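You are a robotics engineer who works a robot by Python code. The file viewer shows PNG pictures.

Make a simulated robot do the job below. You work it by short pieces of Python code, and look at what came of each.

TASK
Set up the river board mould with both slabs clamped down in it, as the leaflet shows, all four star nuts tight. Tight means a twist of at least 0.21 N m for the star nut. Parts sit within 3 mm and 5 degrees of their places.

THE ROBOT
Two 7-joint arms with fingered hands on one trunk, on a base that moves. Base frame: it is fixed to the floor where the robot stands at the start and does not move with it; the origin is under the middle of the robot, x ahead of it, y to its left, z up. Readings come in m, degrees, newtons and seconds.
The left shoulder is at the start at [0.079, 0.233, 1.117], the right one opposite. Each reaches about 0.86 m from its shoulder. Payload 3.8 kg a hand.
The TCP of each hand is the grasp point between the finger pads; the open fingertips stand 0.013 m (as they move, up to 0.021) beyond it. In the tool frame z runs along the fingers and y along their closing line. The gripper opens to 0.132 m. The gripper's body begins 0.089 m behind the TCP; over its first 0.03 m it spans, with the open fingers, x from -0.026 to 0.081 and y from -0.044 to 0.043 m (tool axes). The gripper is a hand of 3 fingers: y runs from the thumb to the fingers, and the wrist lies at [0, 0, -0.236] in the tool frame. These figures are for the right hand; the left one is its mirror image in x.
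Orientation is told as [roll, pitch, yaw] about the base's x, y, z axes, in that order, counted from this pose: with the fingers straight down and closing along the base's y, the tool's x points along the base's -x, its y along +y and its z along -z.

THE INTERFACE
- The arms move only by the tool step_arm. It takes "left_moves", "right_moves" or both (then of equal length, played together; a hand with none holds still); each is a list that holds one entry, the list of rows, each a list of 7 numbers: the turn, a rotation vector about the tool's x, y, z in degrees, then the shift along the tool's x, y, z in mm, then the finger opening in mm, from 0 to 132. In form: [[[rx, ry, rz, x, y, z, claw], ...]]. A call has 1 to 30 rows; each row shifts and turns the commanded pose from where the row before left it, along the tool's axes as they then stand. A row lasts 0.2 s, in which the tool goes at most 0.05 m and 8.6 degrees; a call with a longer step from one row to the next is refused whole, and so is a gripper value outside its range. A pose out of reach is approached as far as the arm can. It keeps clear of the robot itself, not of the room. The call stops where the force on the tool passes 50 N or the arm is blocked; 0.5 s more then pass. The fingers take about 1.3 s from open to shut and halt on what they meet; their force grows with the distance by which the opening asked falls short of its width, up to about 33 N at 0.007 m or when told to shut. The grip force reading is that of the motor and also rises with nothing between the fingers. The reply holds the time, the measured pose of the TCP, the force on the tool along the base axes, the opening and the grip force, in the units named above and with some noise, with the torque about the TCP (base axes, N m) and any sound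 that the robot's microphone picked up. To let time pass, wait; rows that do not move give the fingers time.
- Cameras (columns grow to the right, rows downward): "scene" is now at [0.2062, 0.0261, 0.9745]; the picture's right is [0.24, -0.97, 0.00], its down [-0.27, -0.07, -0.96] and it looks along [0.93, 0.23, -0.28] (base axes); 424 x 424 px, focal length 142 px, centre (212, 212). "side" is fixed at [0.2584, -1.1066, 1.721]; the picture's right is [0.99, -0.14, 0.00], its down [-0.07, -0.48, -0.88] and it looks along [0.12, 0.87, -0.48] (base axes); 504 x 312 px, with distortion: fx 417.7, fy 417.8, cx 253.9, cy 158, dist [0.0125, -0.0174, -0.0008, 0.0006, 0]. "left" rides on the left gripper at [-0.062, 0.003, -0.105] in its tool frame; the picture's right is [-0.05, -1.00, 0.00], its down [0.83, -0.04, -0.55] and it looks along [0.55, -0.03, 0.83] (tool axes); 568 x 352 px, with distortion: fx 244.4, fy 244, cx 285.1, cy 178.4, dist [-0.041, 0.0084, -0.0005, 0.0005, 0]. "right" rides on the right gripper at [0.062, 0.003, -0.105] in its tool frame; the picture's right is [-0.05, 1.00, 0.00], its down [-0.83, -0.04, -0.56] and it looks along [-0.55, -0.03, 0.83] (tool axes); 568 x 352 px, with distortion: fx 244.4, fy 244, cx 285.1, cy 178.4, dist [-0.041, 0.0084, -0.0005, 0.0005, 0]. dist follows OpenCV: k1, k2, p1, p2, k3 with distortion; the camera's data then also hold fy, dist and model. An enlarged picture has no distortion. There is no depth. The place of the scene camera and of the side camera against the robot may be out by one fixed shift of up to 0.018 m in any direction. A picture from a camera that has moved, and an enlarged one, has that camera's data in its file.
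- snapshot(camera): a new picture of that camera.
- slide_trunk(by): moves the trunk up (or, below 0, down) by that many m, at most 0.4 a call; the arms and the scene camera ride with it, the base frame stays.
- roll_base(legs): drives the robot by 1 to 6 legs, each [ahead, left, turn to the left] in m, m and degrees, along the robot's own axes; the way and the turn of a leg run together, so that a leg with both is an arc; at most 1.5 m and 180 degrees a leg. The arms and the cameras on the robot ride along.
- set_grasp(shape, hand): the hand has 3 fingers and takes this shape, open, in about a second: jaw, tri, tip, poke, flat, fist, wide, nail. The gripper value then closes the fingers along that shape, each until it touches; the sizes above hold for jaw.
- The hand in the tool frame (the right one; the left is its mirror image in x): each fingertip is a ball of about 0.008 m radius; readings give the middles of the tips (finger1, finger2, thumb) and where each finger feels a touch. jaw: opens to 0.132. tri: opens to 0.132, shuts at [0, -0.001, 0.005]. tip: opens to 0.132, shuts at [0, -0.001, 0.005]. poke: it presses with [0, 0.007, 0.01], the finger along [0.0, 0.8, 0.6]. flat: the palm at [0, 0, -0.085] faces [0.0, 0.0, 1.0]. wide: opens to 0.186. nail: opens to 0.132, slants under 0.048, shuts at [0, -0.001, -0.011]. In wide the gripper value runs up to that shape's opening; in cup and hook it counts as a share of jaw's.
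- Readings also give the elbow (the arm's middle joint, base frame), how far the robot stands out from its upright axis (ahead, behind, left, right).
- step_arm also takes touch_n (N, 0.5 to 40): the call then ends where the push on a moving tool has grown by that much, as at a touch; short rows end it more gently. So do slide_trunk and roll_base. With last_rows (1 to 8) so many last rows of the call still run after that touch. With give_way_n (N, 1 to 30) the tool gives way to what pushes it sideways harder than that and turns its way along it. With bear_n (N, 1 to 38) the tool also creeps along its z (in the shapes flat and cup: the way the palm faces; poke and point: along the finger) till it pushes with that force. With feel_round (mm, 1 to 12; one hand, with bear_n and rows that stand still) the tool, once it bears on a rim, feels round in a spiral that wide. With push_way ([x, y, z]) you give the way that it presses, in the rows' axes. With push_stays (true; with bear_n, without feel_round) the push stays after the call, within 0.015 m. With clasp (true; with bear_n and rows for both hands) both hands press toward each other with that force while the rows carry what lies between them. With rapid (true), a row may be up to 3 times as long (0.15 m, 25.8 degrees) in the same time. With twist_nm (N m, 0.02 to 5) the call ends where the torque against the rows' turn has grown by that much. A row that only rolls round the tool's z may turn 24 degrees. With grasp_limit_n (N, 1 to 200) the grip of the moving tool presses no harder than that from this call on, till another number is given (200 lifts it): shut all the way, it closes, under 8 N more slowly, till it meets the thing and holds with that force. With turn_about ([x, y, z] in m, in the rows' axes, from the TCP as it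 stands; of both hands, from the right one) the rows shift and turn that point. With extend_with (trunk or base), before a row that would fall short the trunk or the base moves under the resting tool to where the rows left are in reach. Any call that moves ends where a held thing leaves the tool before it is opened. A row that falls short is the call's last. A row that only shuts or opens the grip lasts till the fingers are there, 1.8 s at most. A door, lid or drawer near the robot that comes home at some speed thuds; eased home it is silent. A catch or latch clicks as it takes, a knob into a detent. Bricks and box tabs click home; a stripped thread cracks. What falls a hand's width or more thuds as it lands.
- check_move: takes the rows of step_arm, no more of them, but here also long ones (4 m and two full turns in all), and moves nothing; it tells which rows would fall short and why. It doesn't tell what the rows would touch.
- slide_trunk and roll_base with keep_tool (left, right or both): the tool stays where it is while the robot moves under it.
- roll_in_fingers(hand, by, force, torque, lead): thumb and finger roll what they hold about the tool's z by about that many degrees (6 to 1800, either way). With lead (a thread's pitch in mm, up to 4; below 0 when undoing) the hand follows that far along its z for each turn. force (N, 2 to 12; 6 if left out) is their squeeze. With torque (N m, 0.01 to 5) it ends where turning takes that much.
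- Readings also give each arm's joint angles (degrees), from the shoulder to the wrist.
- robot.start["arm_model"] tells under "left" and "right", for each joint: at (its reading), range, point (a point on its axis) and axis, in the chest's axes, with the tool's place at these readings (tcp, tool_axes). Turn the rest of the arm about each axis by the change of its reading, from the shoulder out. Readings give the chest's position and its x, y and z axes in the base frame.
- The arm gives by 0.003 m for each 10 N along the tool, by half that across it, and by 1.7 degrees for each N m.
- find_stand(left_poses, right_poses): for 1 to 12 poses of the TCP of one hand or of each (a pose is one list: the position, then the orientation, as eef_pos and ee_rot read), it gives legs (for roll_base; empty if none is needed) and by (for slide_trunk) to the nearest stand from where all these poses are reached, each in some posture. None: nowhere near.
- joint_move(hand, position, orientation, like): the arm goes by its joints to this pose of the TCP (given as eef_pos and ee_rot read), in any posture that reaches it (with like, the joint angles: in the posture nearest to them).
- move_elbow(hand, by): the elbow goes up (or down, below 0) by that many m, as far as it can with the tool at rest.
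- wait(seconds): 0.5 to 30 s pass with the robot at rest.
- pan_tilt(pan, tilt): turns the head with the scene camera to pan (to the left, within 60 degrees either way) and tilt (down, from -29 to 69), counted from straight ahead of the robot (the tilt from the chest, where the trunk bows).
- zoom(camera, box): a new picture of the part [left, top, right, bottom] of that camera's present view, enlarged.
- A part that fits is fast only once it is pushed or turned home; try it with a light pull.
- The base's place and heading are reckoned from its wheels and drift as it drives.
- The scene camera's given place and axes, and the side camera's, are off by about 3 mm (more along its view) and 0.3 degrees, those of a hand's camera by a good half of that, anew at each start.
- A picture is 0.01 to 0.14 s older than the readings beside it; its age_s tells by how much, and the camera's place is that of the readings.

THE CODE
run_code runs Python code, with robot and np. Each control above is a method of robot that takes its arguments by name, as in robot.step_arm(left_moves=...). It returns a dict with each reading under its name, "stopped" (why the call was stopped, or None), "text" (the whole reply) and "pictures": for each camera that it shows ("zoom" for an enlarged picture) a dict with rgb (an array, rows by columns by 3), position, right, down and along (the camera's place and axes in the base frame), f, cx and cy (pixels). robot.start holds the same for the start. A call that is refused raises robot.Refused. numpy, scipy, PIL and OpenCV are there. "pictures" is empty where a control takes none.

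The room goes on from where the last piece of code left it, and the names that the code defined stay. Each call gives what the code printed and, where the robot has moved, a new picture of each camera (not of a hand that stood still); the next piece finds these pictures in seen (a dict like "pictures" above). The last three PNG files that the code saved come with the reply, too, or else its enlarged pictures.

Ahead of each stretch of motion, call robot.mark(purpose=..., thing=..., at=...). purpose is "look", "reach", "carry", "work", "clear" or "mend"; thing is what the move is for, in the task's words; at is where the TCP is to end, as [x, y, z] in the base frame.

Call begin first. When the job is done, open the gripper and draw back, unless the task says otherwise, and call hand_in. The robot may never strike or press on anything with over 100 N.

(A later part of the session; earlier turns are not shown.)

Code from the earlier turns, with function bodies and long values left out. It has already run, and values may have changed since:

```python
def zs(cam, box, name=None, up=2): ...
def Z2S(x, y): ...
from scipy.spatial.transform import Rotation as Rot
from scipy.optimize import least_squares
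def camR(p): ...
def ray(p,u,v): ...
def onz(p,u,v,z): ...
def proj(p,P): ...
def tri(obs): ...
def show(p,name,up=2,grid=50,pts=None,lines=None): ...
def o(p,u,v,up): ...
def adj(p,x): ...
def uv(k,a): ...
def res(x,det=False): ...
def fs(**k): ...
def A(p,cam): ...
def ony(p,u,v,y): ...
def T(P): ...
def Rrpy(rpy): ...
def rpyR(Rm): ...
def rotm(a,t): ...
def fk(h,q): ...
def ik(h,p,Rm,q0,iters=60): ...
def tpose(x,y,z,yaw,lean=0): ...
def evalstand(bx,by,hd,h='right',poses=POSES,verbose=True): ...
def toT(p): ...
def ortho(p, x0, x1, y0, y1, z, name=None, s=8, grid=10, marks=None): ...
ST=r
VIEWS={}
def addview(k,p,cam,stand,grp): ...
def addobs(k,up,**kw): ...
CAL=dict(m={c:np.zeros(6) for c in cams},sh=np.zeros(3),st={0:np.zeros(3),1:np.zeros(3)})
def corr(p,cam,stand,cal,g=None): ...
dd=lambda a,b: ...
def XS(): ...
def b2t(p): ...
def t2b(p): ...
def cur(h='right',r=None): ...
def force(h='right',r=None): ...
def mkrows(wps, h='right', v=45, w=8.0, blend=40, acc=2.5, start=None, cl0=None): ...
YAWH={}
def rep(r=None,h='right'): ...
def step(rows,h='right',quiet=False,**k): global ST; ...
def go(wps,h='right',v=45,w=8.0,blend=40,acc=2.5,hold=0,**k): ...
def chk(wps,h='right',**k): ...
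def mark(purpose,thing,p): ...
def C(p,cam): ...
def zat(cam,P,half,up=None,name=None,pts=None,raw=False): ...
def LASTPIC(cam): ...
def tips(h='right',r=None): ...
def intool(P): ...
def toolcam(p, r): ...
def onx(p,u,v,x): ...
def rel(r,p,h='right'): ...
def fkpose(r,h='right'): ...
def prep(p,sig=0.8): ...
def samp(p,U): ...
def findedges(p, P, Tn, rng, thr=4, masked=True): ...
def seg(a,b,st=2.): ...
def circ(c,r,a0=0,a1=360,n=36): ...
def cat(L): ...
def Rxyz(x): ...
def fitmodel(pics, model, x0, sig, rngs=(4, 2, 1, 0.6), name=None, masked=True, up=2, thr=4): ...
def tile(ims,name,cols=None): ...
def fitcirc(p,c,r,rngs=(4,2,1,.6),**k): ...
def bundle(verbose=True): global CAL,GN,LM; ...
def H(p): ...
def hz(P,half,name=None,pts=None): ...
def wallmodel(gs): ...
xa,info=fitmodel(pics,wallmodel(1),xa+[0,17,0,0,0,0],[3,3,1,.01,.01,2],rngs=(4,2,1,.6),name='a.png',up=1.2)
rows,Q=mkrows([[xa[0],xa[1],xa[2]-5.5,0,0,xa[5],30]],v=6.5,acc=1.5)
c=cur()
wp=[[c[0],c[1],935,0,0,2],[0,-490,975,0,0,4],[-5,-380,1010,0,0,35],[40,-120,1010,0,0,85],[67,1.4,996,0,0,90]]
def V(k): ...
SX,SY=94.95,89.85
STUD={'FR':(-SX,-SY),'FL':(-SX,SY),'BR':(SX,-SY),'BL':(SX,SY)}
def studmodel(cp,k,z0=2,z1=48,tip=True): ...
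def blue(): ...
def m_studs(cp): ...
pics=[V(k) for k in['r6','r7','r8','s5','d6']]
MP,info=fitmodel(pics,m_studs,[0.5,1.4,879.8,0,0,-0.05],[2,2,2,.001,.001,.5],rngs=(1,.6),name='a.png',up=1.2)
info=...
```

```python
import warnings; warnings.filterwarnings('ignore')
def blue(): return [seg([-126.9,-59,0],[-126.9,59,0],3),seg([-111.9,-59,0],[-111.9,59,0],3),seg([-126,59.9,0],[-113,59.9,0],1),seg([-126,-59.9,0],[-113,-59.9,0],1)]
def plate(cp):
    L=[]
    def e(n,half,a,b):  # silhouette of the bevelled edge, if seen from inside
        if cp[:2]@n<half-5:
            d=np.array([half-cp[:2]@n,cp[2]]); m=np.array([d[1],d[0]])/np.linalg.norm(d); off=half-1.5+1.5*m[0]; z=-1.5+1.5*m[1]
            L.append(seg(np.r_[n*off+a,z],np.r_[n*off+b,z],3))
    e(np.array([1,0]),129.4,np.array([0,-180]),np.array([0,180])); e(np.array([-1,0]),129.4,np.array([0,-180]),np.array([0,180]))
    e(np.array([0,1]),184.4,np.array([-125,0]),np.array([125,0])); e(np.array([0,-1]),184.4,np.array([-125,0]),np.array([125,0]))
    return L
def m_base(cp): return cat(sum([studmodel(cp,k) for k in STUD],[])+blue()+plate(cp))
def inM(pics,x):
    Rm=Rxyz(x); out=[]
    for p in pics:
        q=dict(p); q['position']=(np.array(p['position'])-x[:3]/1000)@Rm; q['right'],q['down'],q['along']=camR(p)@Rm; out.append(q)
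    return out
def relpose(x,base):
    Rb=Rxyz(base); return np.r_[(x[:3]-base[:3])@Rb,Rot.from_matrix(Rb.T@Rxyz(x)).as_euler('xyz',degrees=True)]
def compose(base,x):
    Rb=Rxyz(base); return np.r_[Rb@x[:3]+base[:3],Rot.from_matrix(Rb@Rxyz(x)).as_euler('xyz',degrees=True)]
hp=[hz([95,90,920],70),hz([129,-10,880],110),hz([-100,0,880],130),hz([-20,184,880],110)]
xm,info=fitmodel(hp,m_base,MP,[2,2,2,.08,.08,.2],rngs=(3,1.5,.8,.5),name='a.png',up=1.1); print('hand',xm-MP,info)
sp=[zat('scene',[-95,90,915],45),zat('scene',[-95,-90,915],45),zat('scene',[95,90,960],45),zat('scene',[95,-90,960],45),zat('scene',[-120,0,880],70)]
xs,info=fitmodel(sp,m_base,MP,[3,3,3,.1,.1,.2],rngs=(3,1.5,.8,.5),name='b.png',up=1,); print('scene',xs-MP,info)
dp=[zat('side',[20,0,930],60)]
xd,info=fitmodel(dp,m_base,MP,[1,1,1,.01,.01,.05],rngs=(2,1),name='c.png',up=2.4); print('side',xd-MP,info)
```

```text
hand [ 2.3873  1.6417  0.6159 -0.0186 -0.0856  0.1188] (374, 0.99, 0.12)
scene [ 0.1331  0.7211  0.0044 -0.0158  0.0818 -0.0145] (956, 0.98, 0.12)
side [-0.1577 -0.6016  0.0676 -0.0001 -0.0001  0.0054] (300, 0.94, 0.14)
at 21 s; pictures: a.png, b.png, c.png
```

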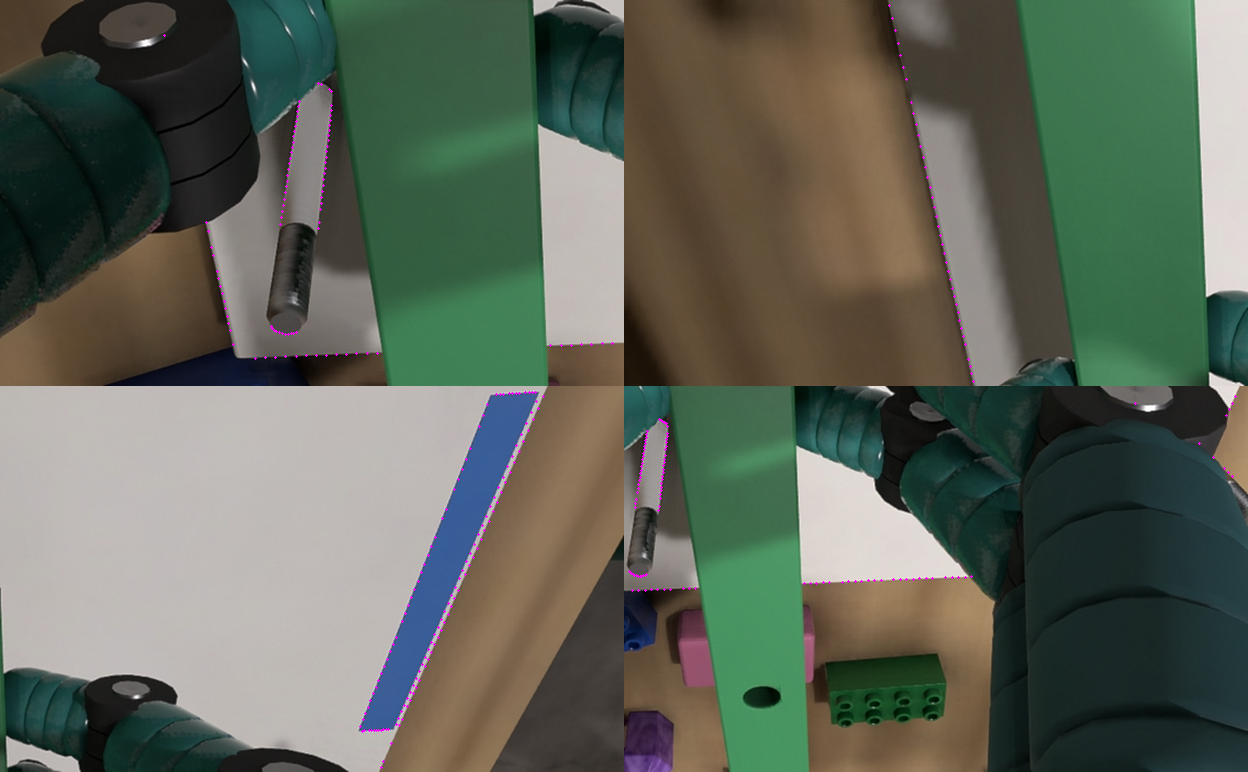

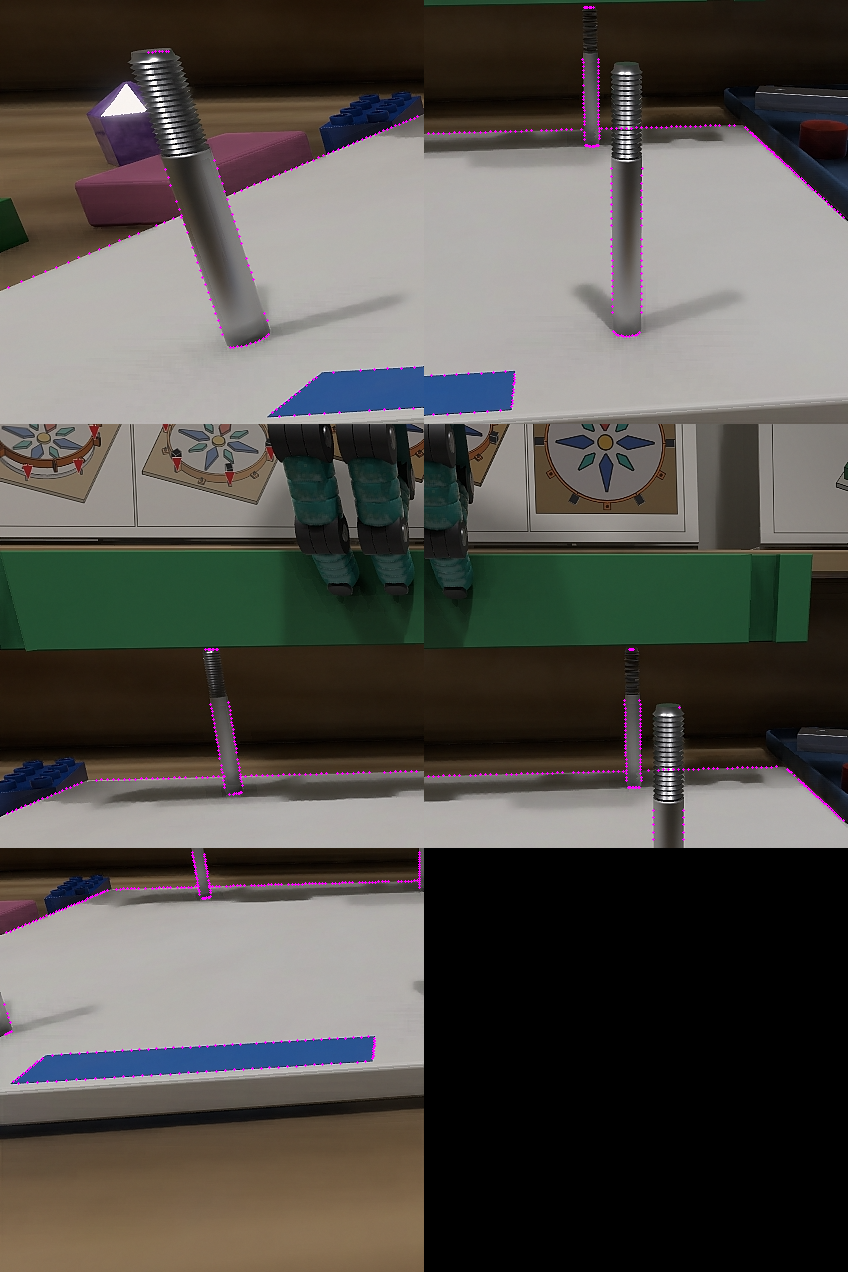

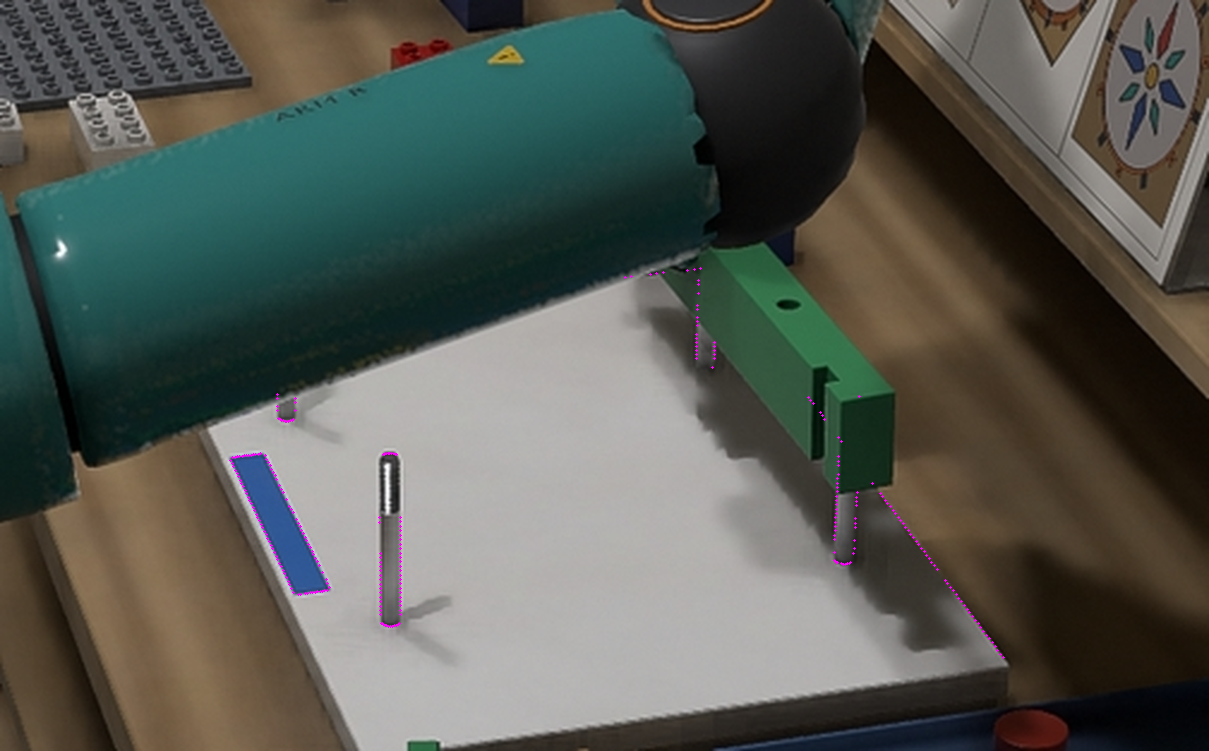

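```python
def prism(poly,h,holes=(),st=3.,skip=()):
    poly=np.array(poly,float); n=len(poly); d=np.roll(poly,-1,0)-poly; nr=np.stack([d[:,1],-d[:,0]],1)
    if (poly[:,0]*np.roll(poly[:,1],-1)-poly[:,1]*np.roll(poly[:,0],-1)).sum()<0: nr=-nr
    nr/=np.linalg.norm(nr,axis=1)[:,None]
    def m(cp):
        vis=((cp[:2]-poly)*nr).sum(1)>0.03*np.linalg.norm(cp[:2]-poly,axis=1); L=[]
        for i in range(n):
            a,b=poly[i],poly[(i+1)%n]; e=(b-a)/np.linalg.norm(b-a)*0.8; s_=st if np.linalg.norm(b-a)>40 else 1.5
            if cp[2]>0 or vis[i]: L.append(seg(np.r_[a+e,0],np.r_[b-e,0],s_))
            if i in skip: continue
            if vis[i] or cp[2]<-h: L.append(seg(np.r_[a+e,-h],np.r_[b-e,-h],s_))
            if (vis[i] or vis[i-1]) and (i-1)%n not in skip: L.append(seg(np.r_[a,-1],np.r_[a,-h+1],1.5))
        if cp[2]>20: L+=[circ([x,y,0],r_) for x,y,r_ in holes]
        return cat(L)
    return m
WPOLY=[(-171.6,-11),(171.6,-11),(171.6,11),(156.1,11),(156.1,5),(143.1,5),(143.1,11),(-143.1,11),(-143.1,5),(-156.1,5),(-156.1,11),(-171.6,11)]
WALL=prism(WPOLY,40,[(89.85,0,4.65),(-89.85,0,4.65)],skip=(4,8))
c=cur()
hw=[hz(c[:3]+[0,-10,6],110),hz(c[:3]+[0,125,6],65)]
sw=[zat('scene',c[:3]+[0,140,-15],35),zat('scene',c[:3]+[0,-140,-15],35),zat('scene',c[:3]+[0,0,-15],40)]
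dw=[zat('side',c[:3]+[0,-150,-15],35)]
allp=inM(hw,xm)+inM(sw,xs)+inM(dw,xd)
tM=relpose(np.r_[c[:3],0,0,0],xm); print('tcp in M',tM)
xw,info=fitmodel(allp,WALL,[tM[0]-1.5,tM[1],tM[2]+6,0,0,89.7],[3,3,3,3,2,1],rngs=(3,1.5,.8,.5),name='a.png',up=1.1,masked=True); print(xw,info)
Rw=Rxyz(xw); print('holes bottom',[(Rw@[s*89.85,0,-40]+xw[:3]).round(2) for s in(-1,1)],'up',Rw[:,2])
```

```text
tcp in M [ 64.3703  -0.8846 113.4505   0.0185   0.0857  -0.0912]
[ 64.2562   0.7118 119.0349  -1.5483   0.3832  89.9551] (398, 0.73, 0.4)
holes bottom [array([ 65.27, -89.4 ,  79.65]), array([65.41, 90.29, 78.45])] up [-0.027   0.0067  0.9996]
at 21 s; pictures: a.png
```

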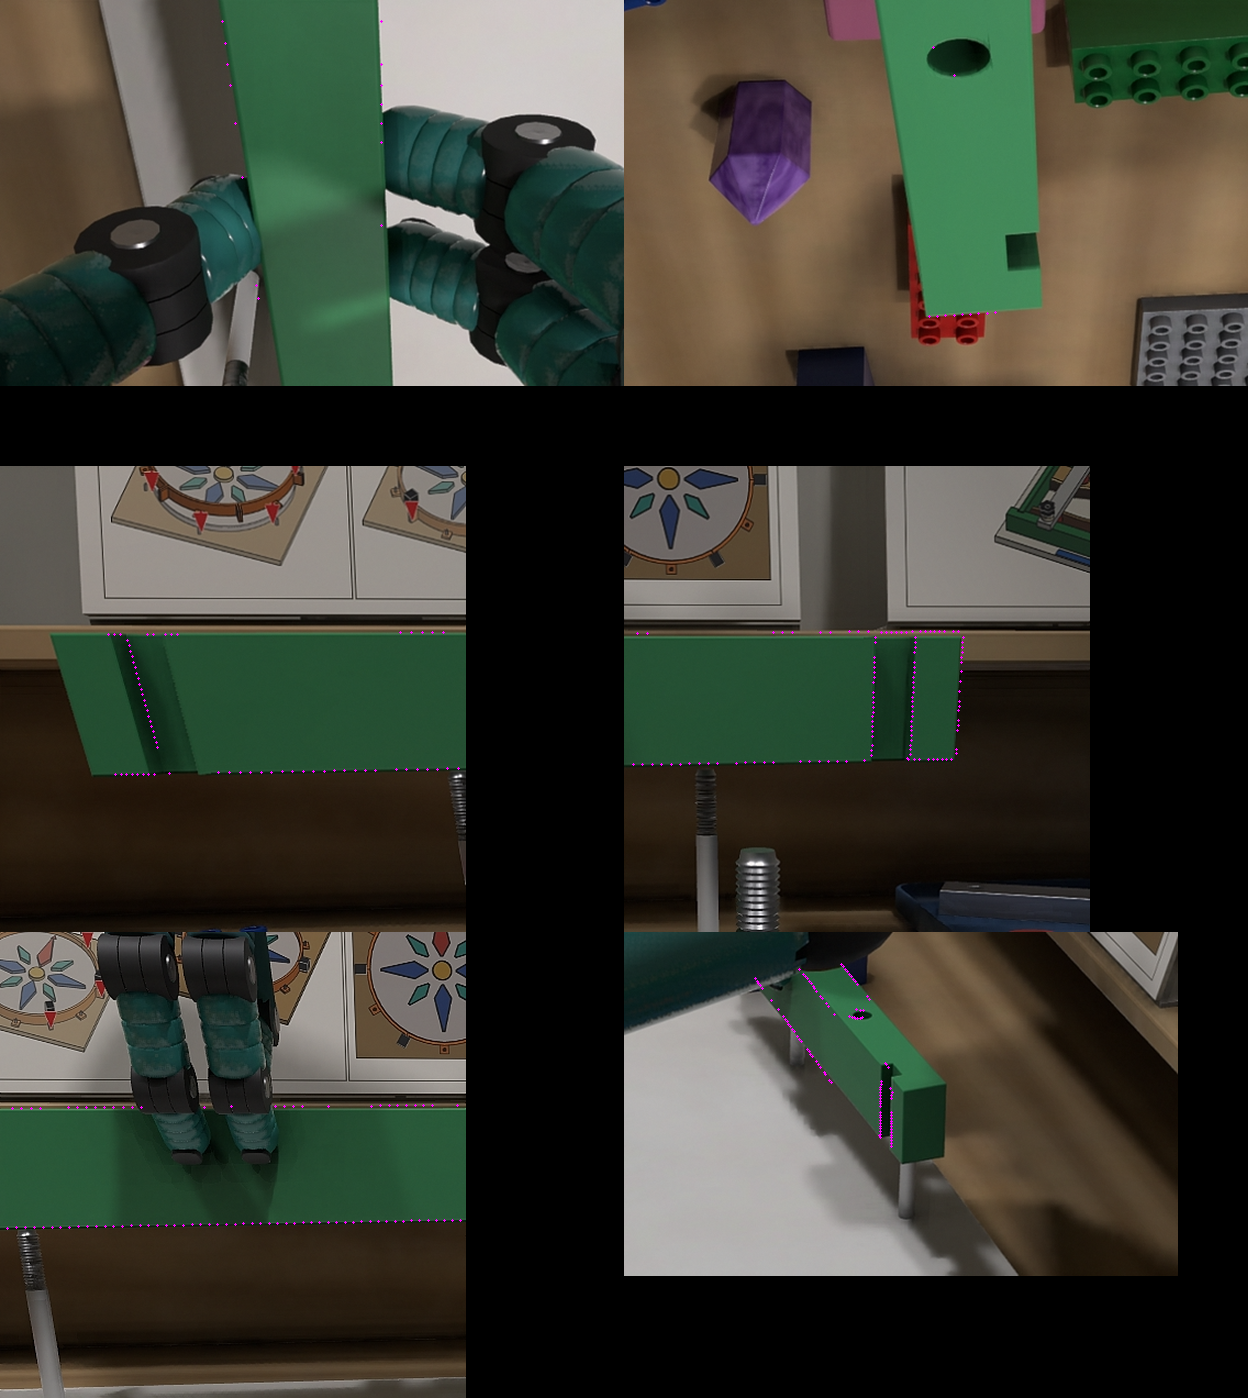

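```python
pk=[(1,(334,57),lambda h:[89.85,0,0]),(1,(303,316),lambda h:[171.6,-11,0]),(1,(418,306),lambda h:[171.6,11,0]),
(2,(51,169),lambda h:[171.6,11,0]),(2,(93,309),lambda h:[171.6,11,-h]),(3,(338,171),lambda h:[-171.6,11,0]),(3,(331,293),lambda h:[-171.6,11,-h]),
(5,(280,159),lambda h:[-171.6,11,0]),(5,(321,154),lambda h:[-171.6,-11,0]),(5,(278,230),lambda h:[-171.6,11,-h]),(5,(320,225),lambda h:[-171.6,-11,-h])]
def f(x): return np.concatenate([proj(allp[i],(Rxyz(x)@P(x[6])+x[:3])/1000)[0]-np.array(u)/1.1 for i,u,P in pk])
so=least_squares(f,np.r_[xw,40]); print(so.x,so.fun.round(1))
for h in(38.5,39,39.5,40):
    WALL=prism(WPOLY,h,[(89.85,0,4.65),(-89.85,0,4.65)],skip=(4,8))
    xw,info=fitmodel(allp,WALL,so.x[:6],[3,3,3,3,2,1],rngs=(1,.7,.5),name='a.png' if h==39 else None,up=1.1,masked=False); print(h,xw,info)
```

```text
[ 63.2028  -0.1418 118.1679  -1.5507   0.2048  92.0517  38.9477] [ 0.4  0.4 -0.6 -1.   0.4 -0.1  0.2 -0.8  0.2 -0.5 -0.3 -0.2 -0.7  0.2 -0.8  0.9  1.  -1.2 -0.3  1.4  0.  -0.9]
38.5 [ 63.2641   0.0538 117.7046  -1.2863   0.1849  92.1304] (688, 0.86, 0.44)
39 [ 63.2451   0.0708 118.0592  -1.3058   0.18    92.1222] (764, 0.87, 0.41)
39.5 [ 63.2246  -0.1034 118.4281  -1.0747   0.2078  92.1132] (760, 0.93, 0.33)
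40 [ 63.1912  -0.1439 118.6186  -1.2177   0.2534  92.0985] (728, 0.84, 0.44)
at 21 s; pictures: a.png
```

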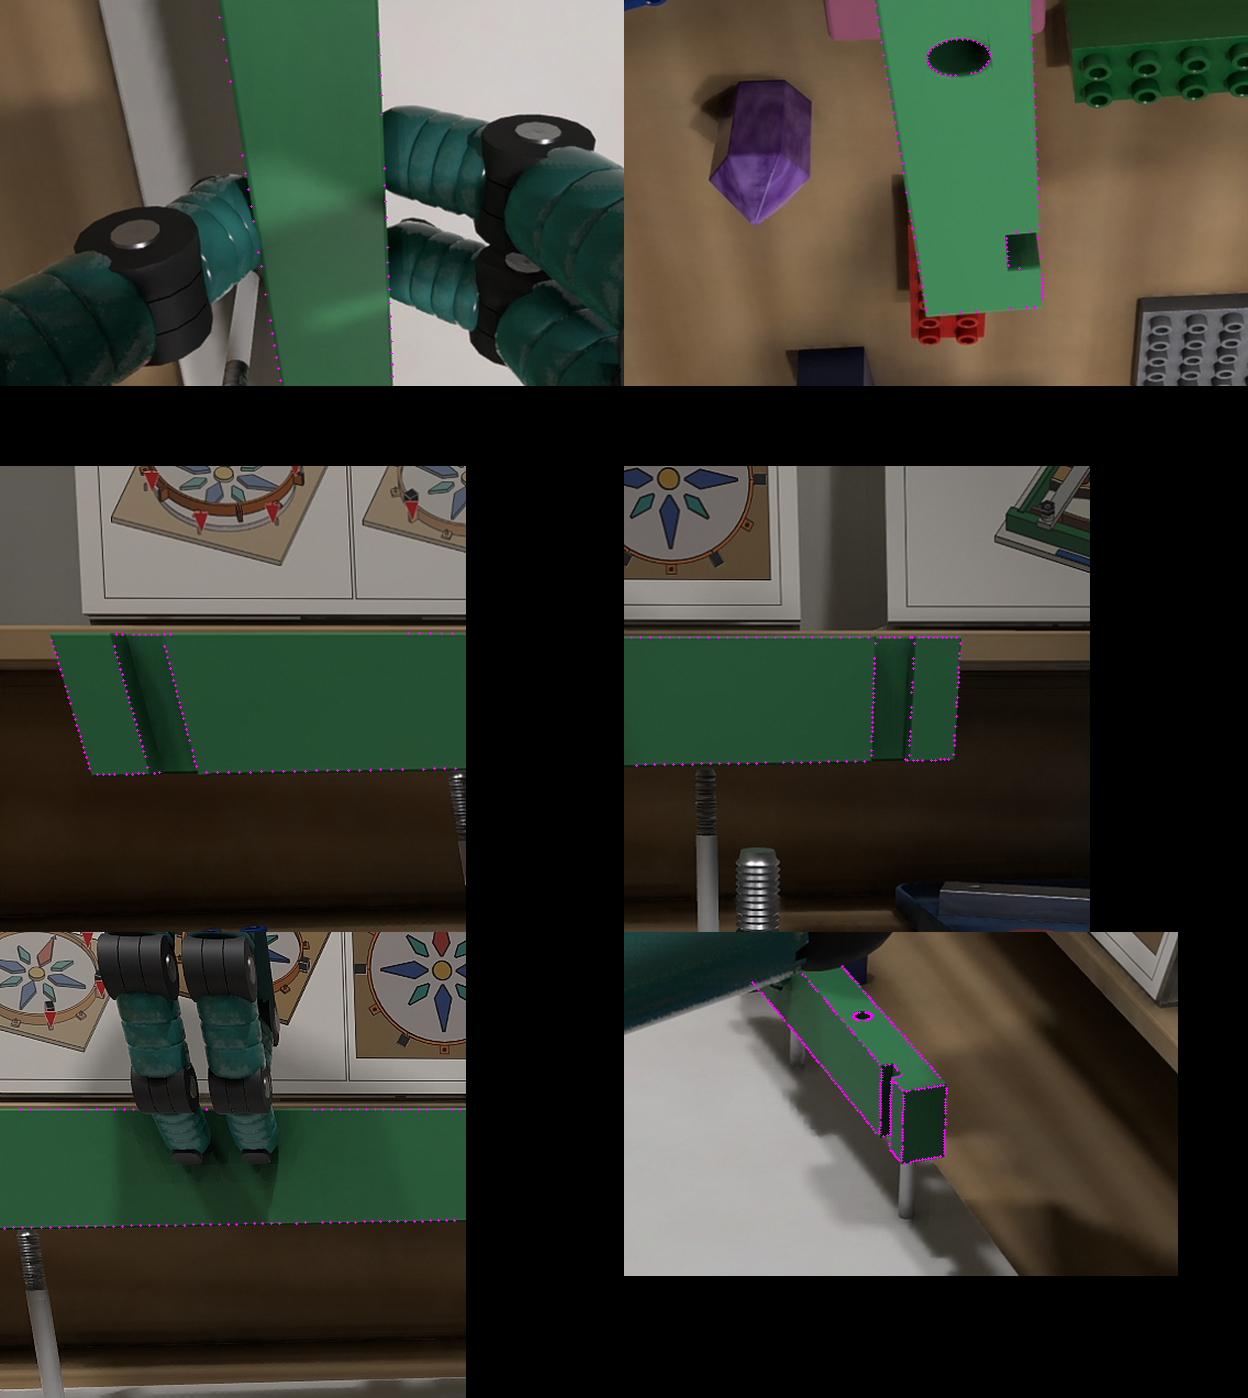

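```python
def toolfor(xobj,xgoal,xm,c=None):
    c=cur() if c is None else c
    a=compose(xm,np.array(xobj,float)); b=compose(xm,np.array(xgoal,float)); dR=Rxyz(b)@Rxyz(a).T
    t=np.r_[dR@(c[:3]-a[:3])+b[:3],rpyR(dR@Rrpy(c[3:]))]
    if 'right' in YAWH: t[5]+=360*round((YAWH['right']-t[5])/360)
    return t
WH=39.4; WALL=prism(WPOLY,WH,[(89.85,0,4.65),(-89.85,0,4.65)],skip=(4,8))
xw=np.array([63.22,-0.08,118.4,-1.15,0.2,92.11])
goal=np.array([SX,0,73.7+3+WH,0,0,90]); t=toolfor(xw,goal,xm); print(t)
go([t],v=12,acc=1.5)
def measure_wall(x0,front=False,names=('a.png','b.png')):
    global xm,xs,xd
    c=cur(); P=compose(MP,x0)[:3]
    hp=[hz([129*(-1 if front else 1),-10,880],110),hz([-100*(-1 if front else 1),40,880],130),hz([P[0],184,880],110)]
    xm,info=fitmodel(hp,m_hand,MP,[2,2,2,.08,.08,.2],rngs=(4,2,1,.5),name=names[1],up=1); print('hand',(xm-MP).round(2),info)
    sp=[zat('scene',[-95,90,915],45),zat('scene',[-95,-90,915],45),zat('scene',[95,90,930],45),zat('scene',[95,-90,930],45),zat('scene',[-120,0,880],70)]
    xs,info=fitmodel(sp,m_scene,MP,[3,3,3,.1,.1,.2],rngs=(3,1.5,.8,.5)); print('scene',(xs-MP).round(2),info)
    k=2 if front else 1
    hw=[hz(P+[0,-10,0],110),hz(P+[0,125,0],65)]
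    sw=[zat('scene',P+[0,140,-25],35*k),zat('scene',P+[0,-140,-25],35*k),zat('scene',P+[0,0,-25],40*k)]
    dw=[zat('side',P+[0,-150,-25],35)]
    allp=inM(hw,xm)+inM(sw,xs)+inM(dw,xd)
    x,info=fitmodel(allp,WALL,x0,[3,3,3,2,1,1],rngs=(2,1.4,1,.7,.5),name=names[0],up=1.1,masked=False); print('wall',x.round(2),info)
    Rw=Rxyz(x); print('holes bottom',[(Rw@[s*89.85,0,-WH]+x[:3]).round(2) for s in(-1,1)])
    return x
m_hand=lambda cp: cat(studmodel(cp,'FL')+blue()+plate(cp)); m_scene=m_base
xw=measure_wall(goal)
```

```text
[ 98.7993   2.4617 991.5228   1.0571  -0.0521  87.5566]
t 22.2 pose [ 97.2   3.3 991.8   0.9  -0.1  88. ] F [-0.2 -0.2 -2.7] M [0.01, -0.01, 0.01] w 0.0254 gf 33.0 q [ 119.   35.  -69.   67.   97. -101. -109.] elb [ -29. -258. 1170.] stop None ["right joints allow a turn about the tool's z of: [280.0, -60.0]"] [('right_touch', [[0.0108, 0.0116, 0.0032], [-0.0123, 0.0132, 0.003], [-0.0012, -0.0091, 0.0008]])]
hand [ 1.47  1.99  1.22  0.05 -0.01  0.06] (256, 1.0, 0.06)
scene [ 0.09  0.71  0.05 -0.02  0.08 -0.02] (967, 0.99, 0.14)
wall [ 94.35   0.29 115.79  -0.48   0.17  90.35] (789, 0.94, 0.23)
holes bottom [array([ 95.24, -89.68,  76.66]), array([94.13, 90.02, 76.12])]
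at 22 s; pictures: scene, right, side, b.png, a.png
```

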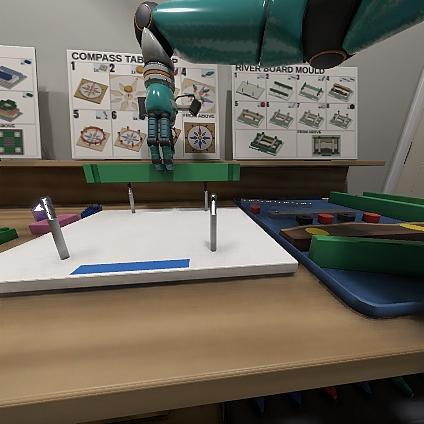

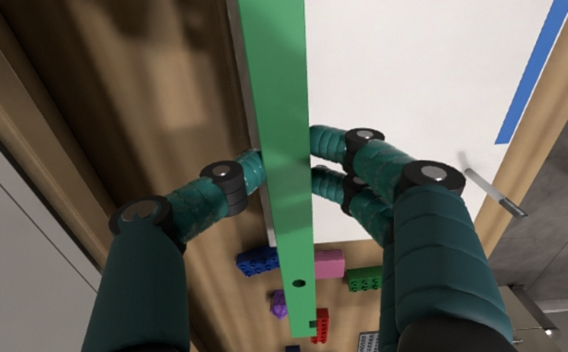

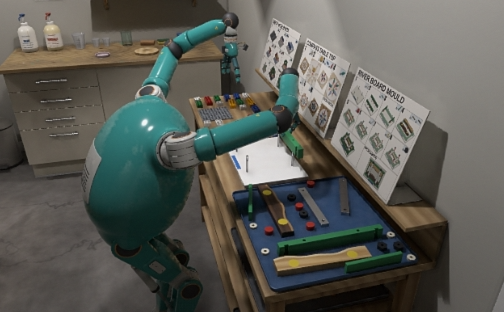

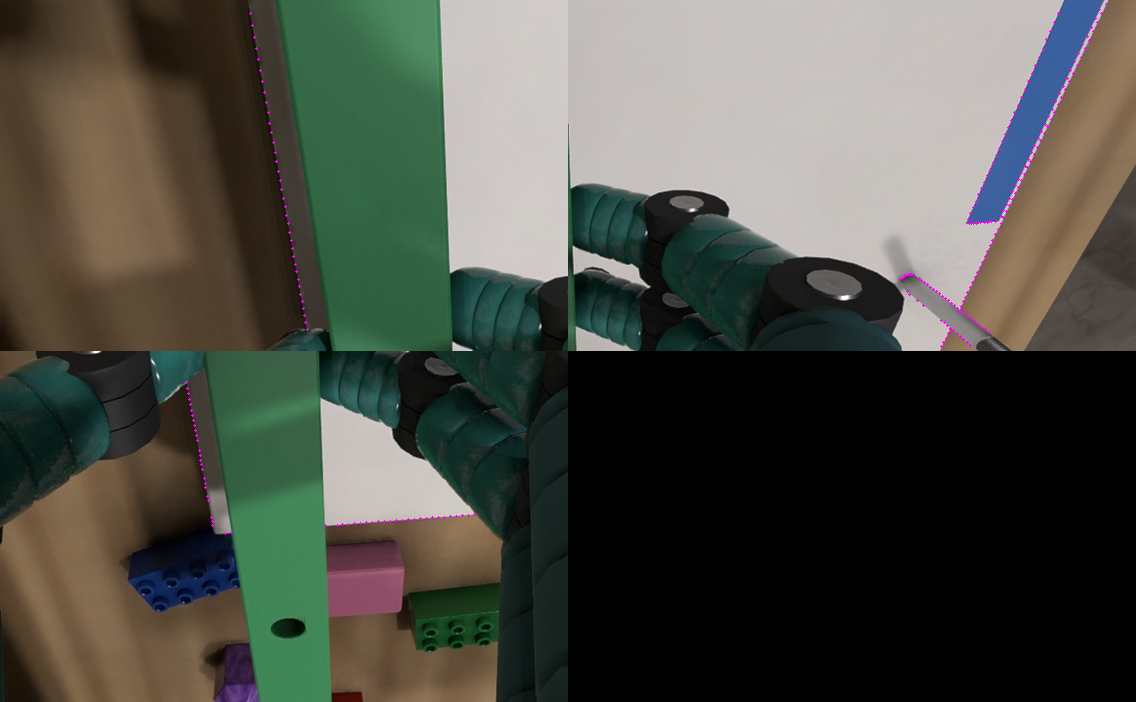

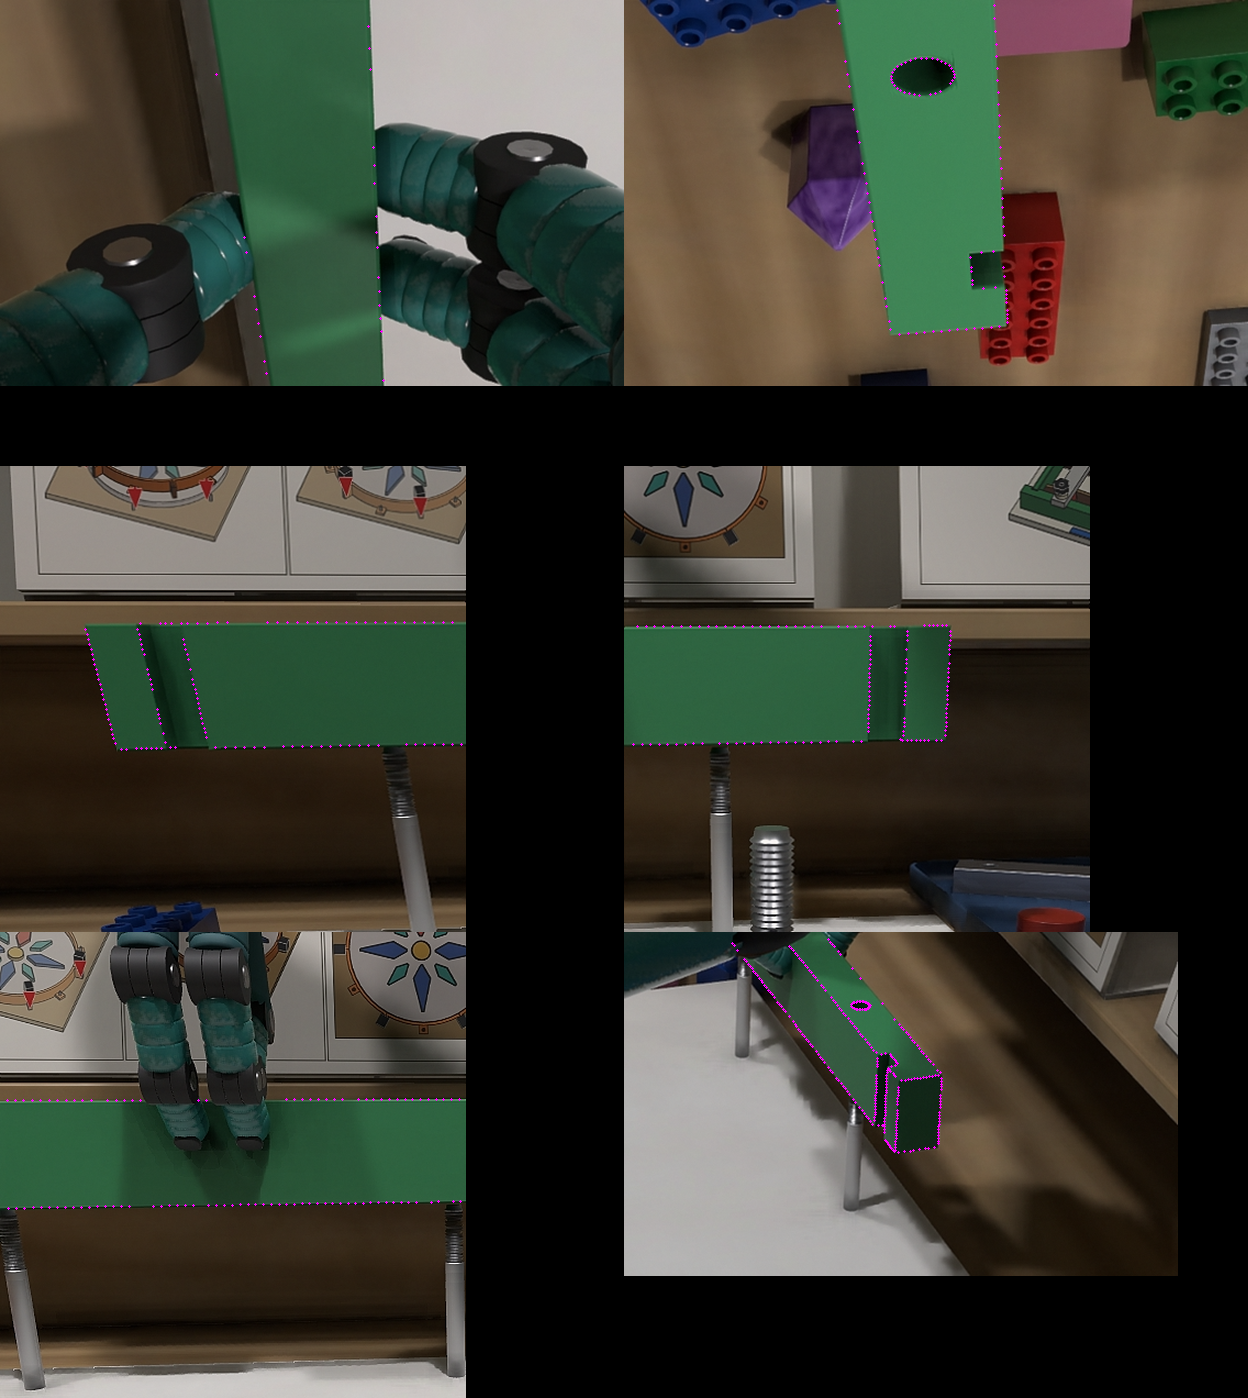

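```python
t1=toolfor(xw,[SX,0,73.7+1.5+WH,0,0,90],xm); t2=t1-[0,0,12,0,0,0]
rows,_=mkrows([t1],v=2,acc=0); rows2,_=mkrows([t2],v=2.5,acc=0,start=t1)
r=step(rows+rows2,touch_n=4)
xw=measure_wall(np.array([SX,0,xw[2]+cur()[2]-991.8,0,0,90]))
```

```text
t 23.8 pose [ 99.2   1.6 979.5   1.4   0.   87.6] F [-0.2 -0.4 -3. ] M [-0.04, -0.01, 0.03] w 0.0254 gf 33.0 q [ 118.   35.  -69.   68.   96. -100. -108.] elb [ -31. -261. 1165.] stop None ["right joints allow a turn about the tool's z of: [280.0, -60.0]"] [('right_touch', [[0.0118, 0.0124, 0.0031], [-0.0117, 0.0129, 0.0027], [0.0005, -0.0089, 0.0012]])]
hand [ 2.51  1.17  2.29  0.04 -0.01  0.01] (261, 1.0, 0.07)
scene [ 0.14  0.73 -0.09 -0.02  0.09 -0.02] (974, 0.97, 0.14)
wall [ 95.34  -0.63 102.51  -0.04   0.11  90.02] (801, 0.95, 0.17)
holes bottom [array([ 95.4 , -90.55,  63.28]), array([95.34, 89.15, 62.94])]
at 24 s; pictures: scene, right, side, b.png, a.png
```

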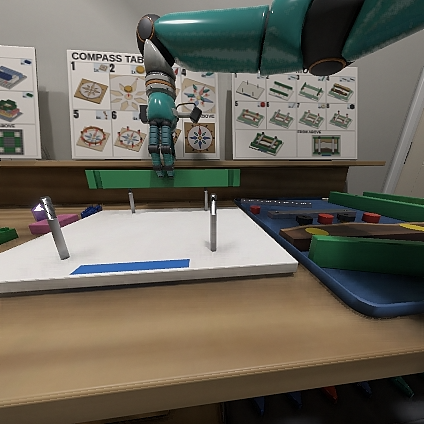

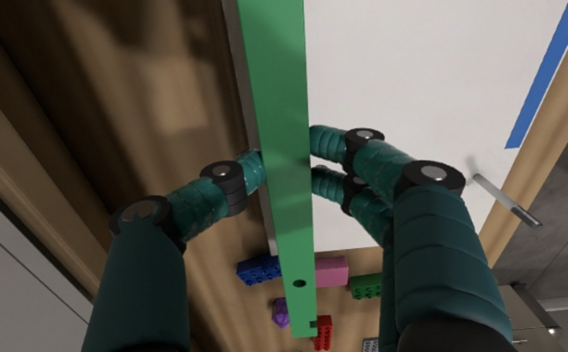

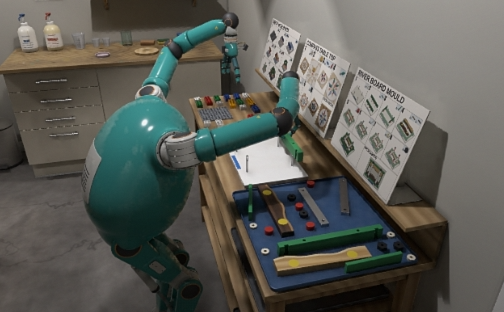

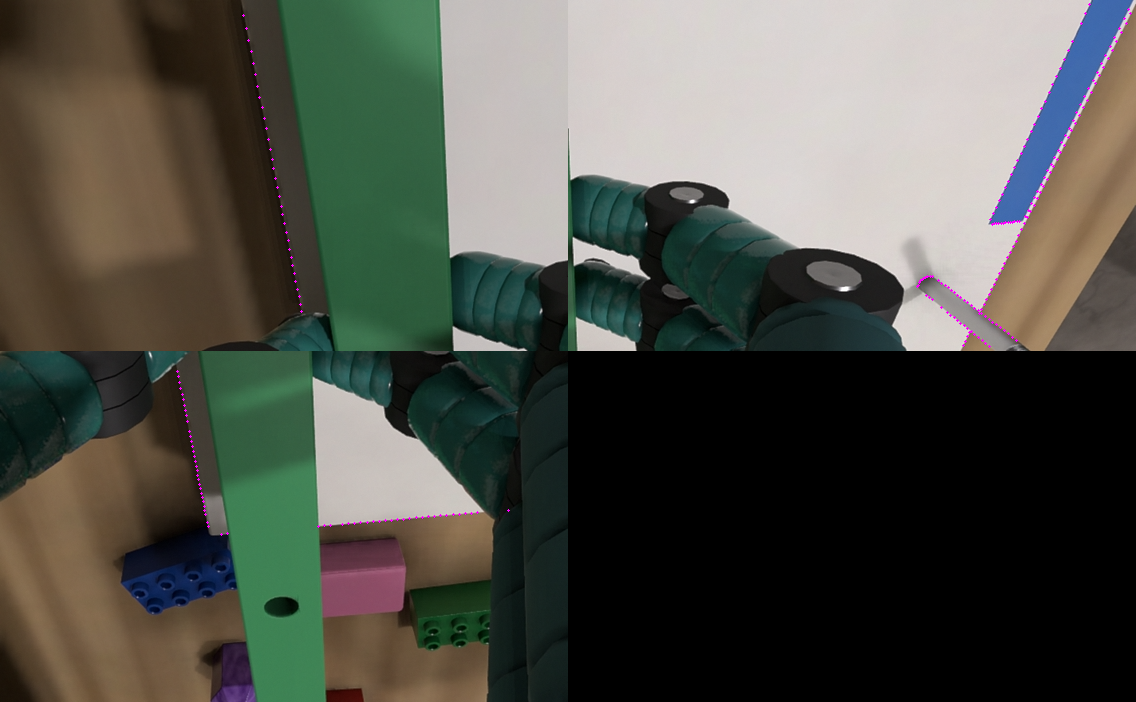

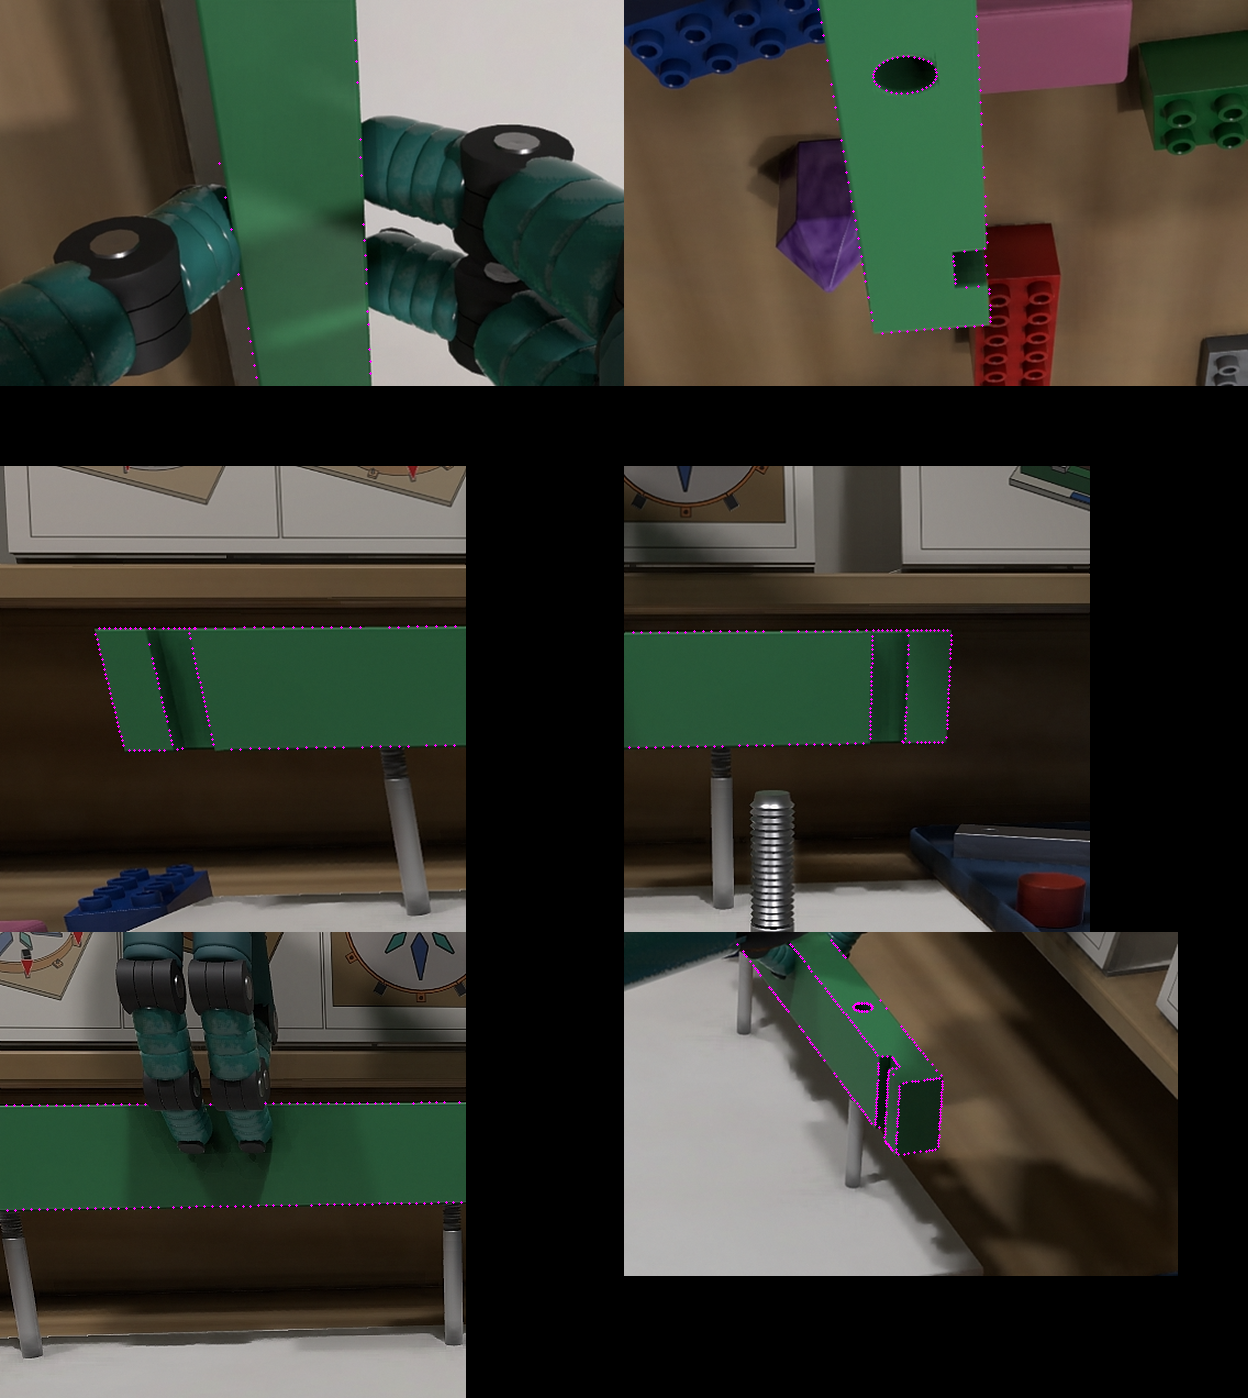

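```python
t1=toolfor(xw,[SX+0.2,0,xw[2]-5,0,0,90],xm); t2=t1-[0,0,63.1-5+2.5,0,0,0]
rows,_=mkrows([t1],v=4,acc=0); rows2,_=mkrows([t2],v=5,acc=0,start=t1)
r=step(rows+rows2,touch_n=8)
zat('scene',[95,0,900],90,name='a.png'); zat('side',[95,-100,900],40,name='b.png')
```

```text
t 25.6 pose [ 99.3   2.3 966.6   1.3   0.   87.6] F [ 0.5 -0.2 -1.8] M [0.0, 0.02, 0.04] w 0.0254 gf 33.0 q [ 117.   35.  -69.   68.   95.  -99. -108.] elb [ -29. -262. 1156.] stop stopped in row 6 (right hand): the force on the tool changed by as much as was asked; the commanded pose now lies on the row's line, as far along as the tool got ["right joints allow a turn about the tool's z of: [280.0, -60.0]", "stopped in row 6 (right hand): the force on the tool changed by as much as was asked; the commanded pose now lies on the row's line, as far along as the tool got"] [('right_touch', [[0.0103, 0.0117, 0.0035], [-0.0122, 0.0127, 0.0029], [0.0003, -0.009, 0.0005]])]
at 26 s; pictures: scene, right, side, a.png, b.png
```

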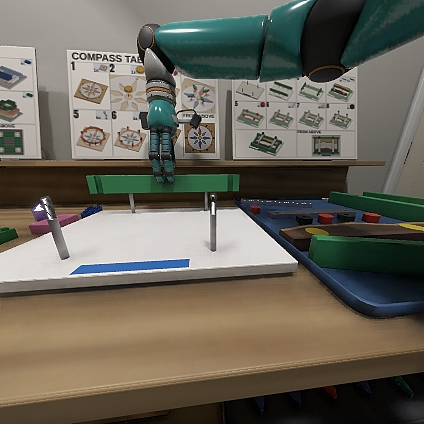

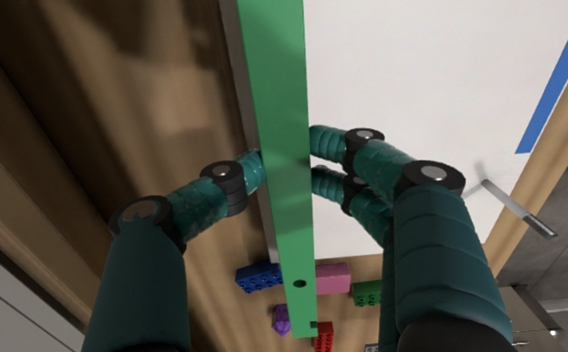

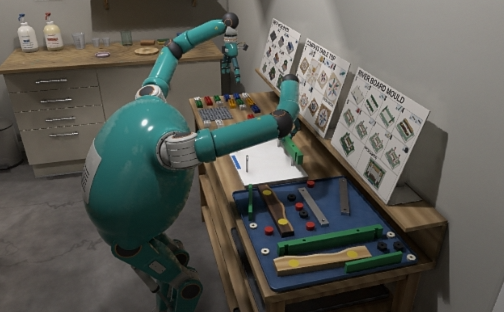

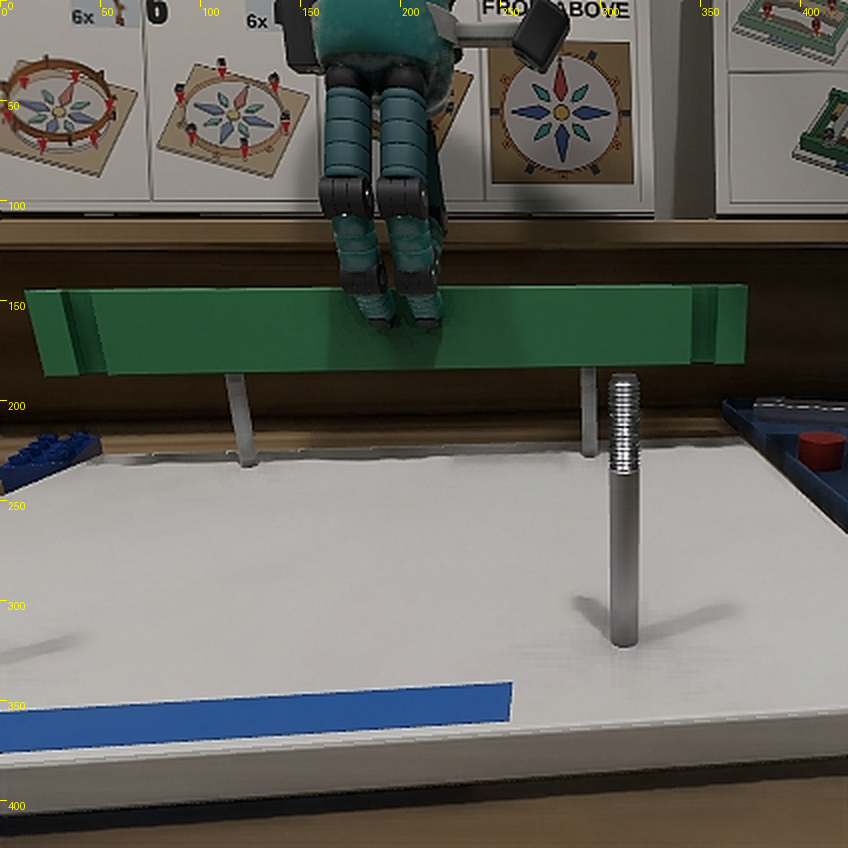

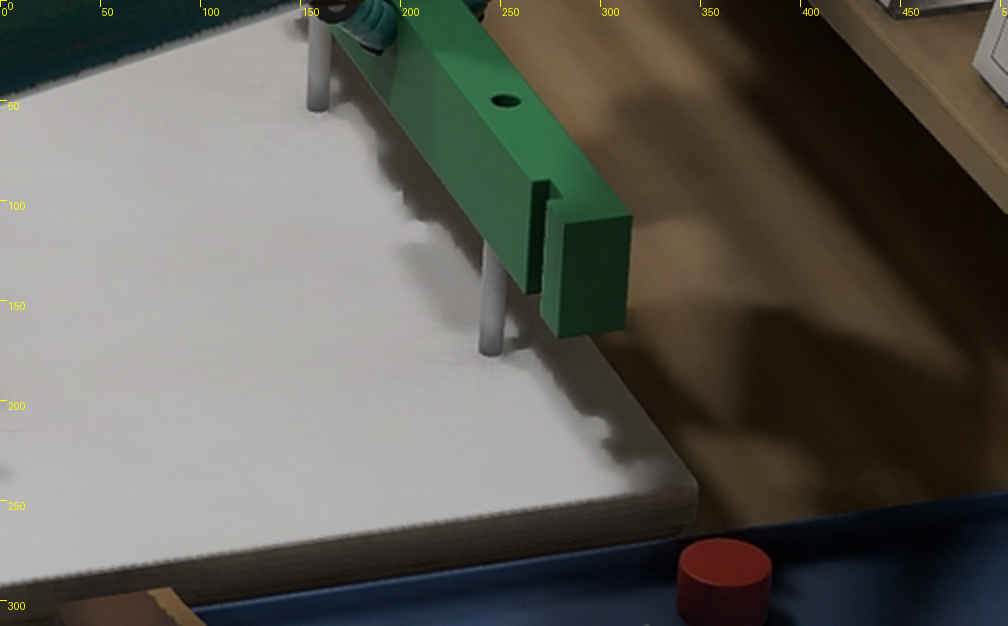

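```python
xw=measure_wall(np.array([SX,0,89,0,0,90]))
```

```text
hand [2.31 0.97 1.44 0.07 0.   0.11] (241, 1.0, 0.07)
scene [ 0.09  0.68  0.02 -0.02  0.07 -0.02] (967, 0.95, 0.15)
wall [95.63  0.1  90.59  0.39 -0.   90.15] (972, 0.87, 0.25)
holes bottom [array([ 95.59, -89.75,  51.19]), array([95.13, 89.95, 51.2 ])]
at 26 s; pictures: b.png, a.png
```

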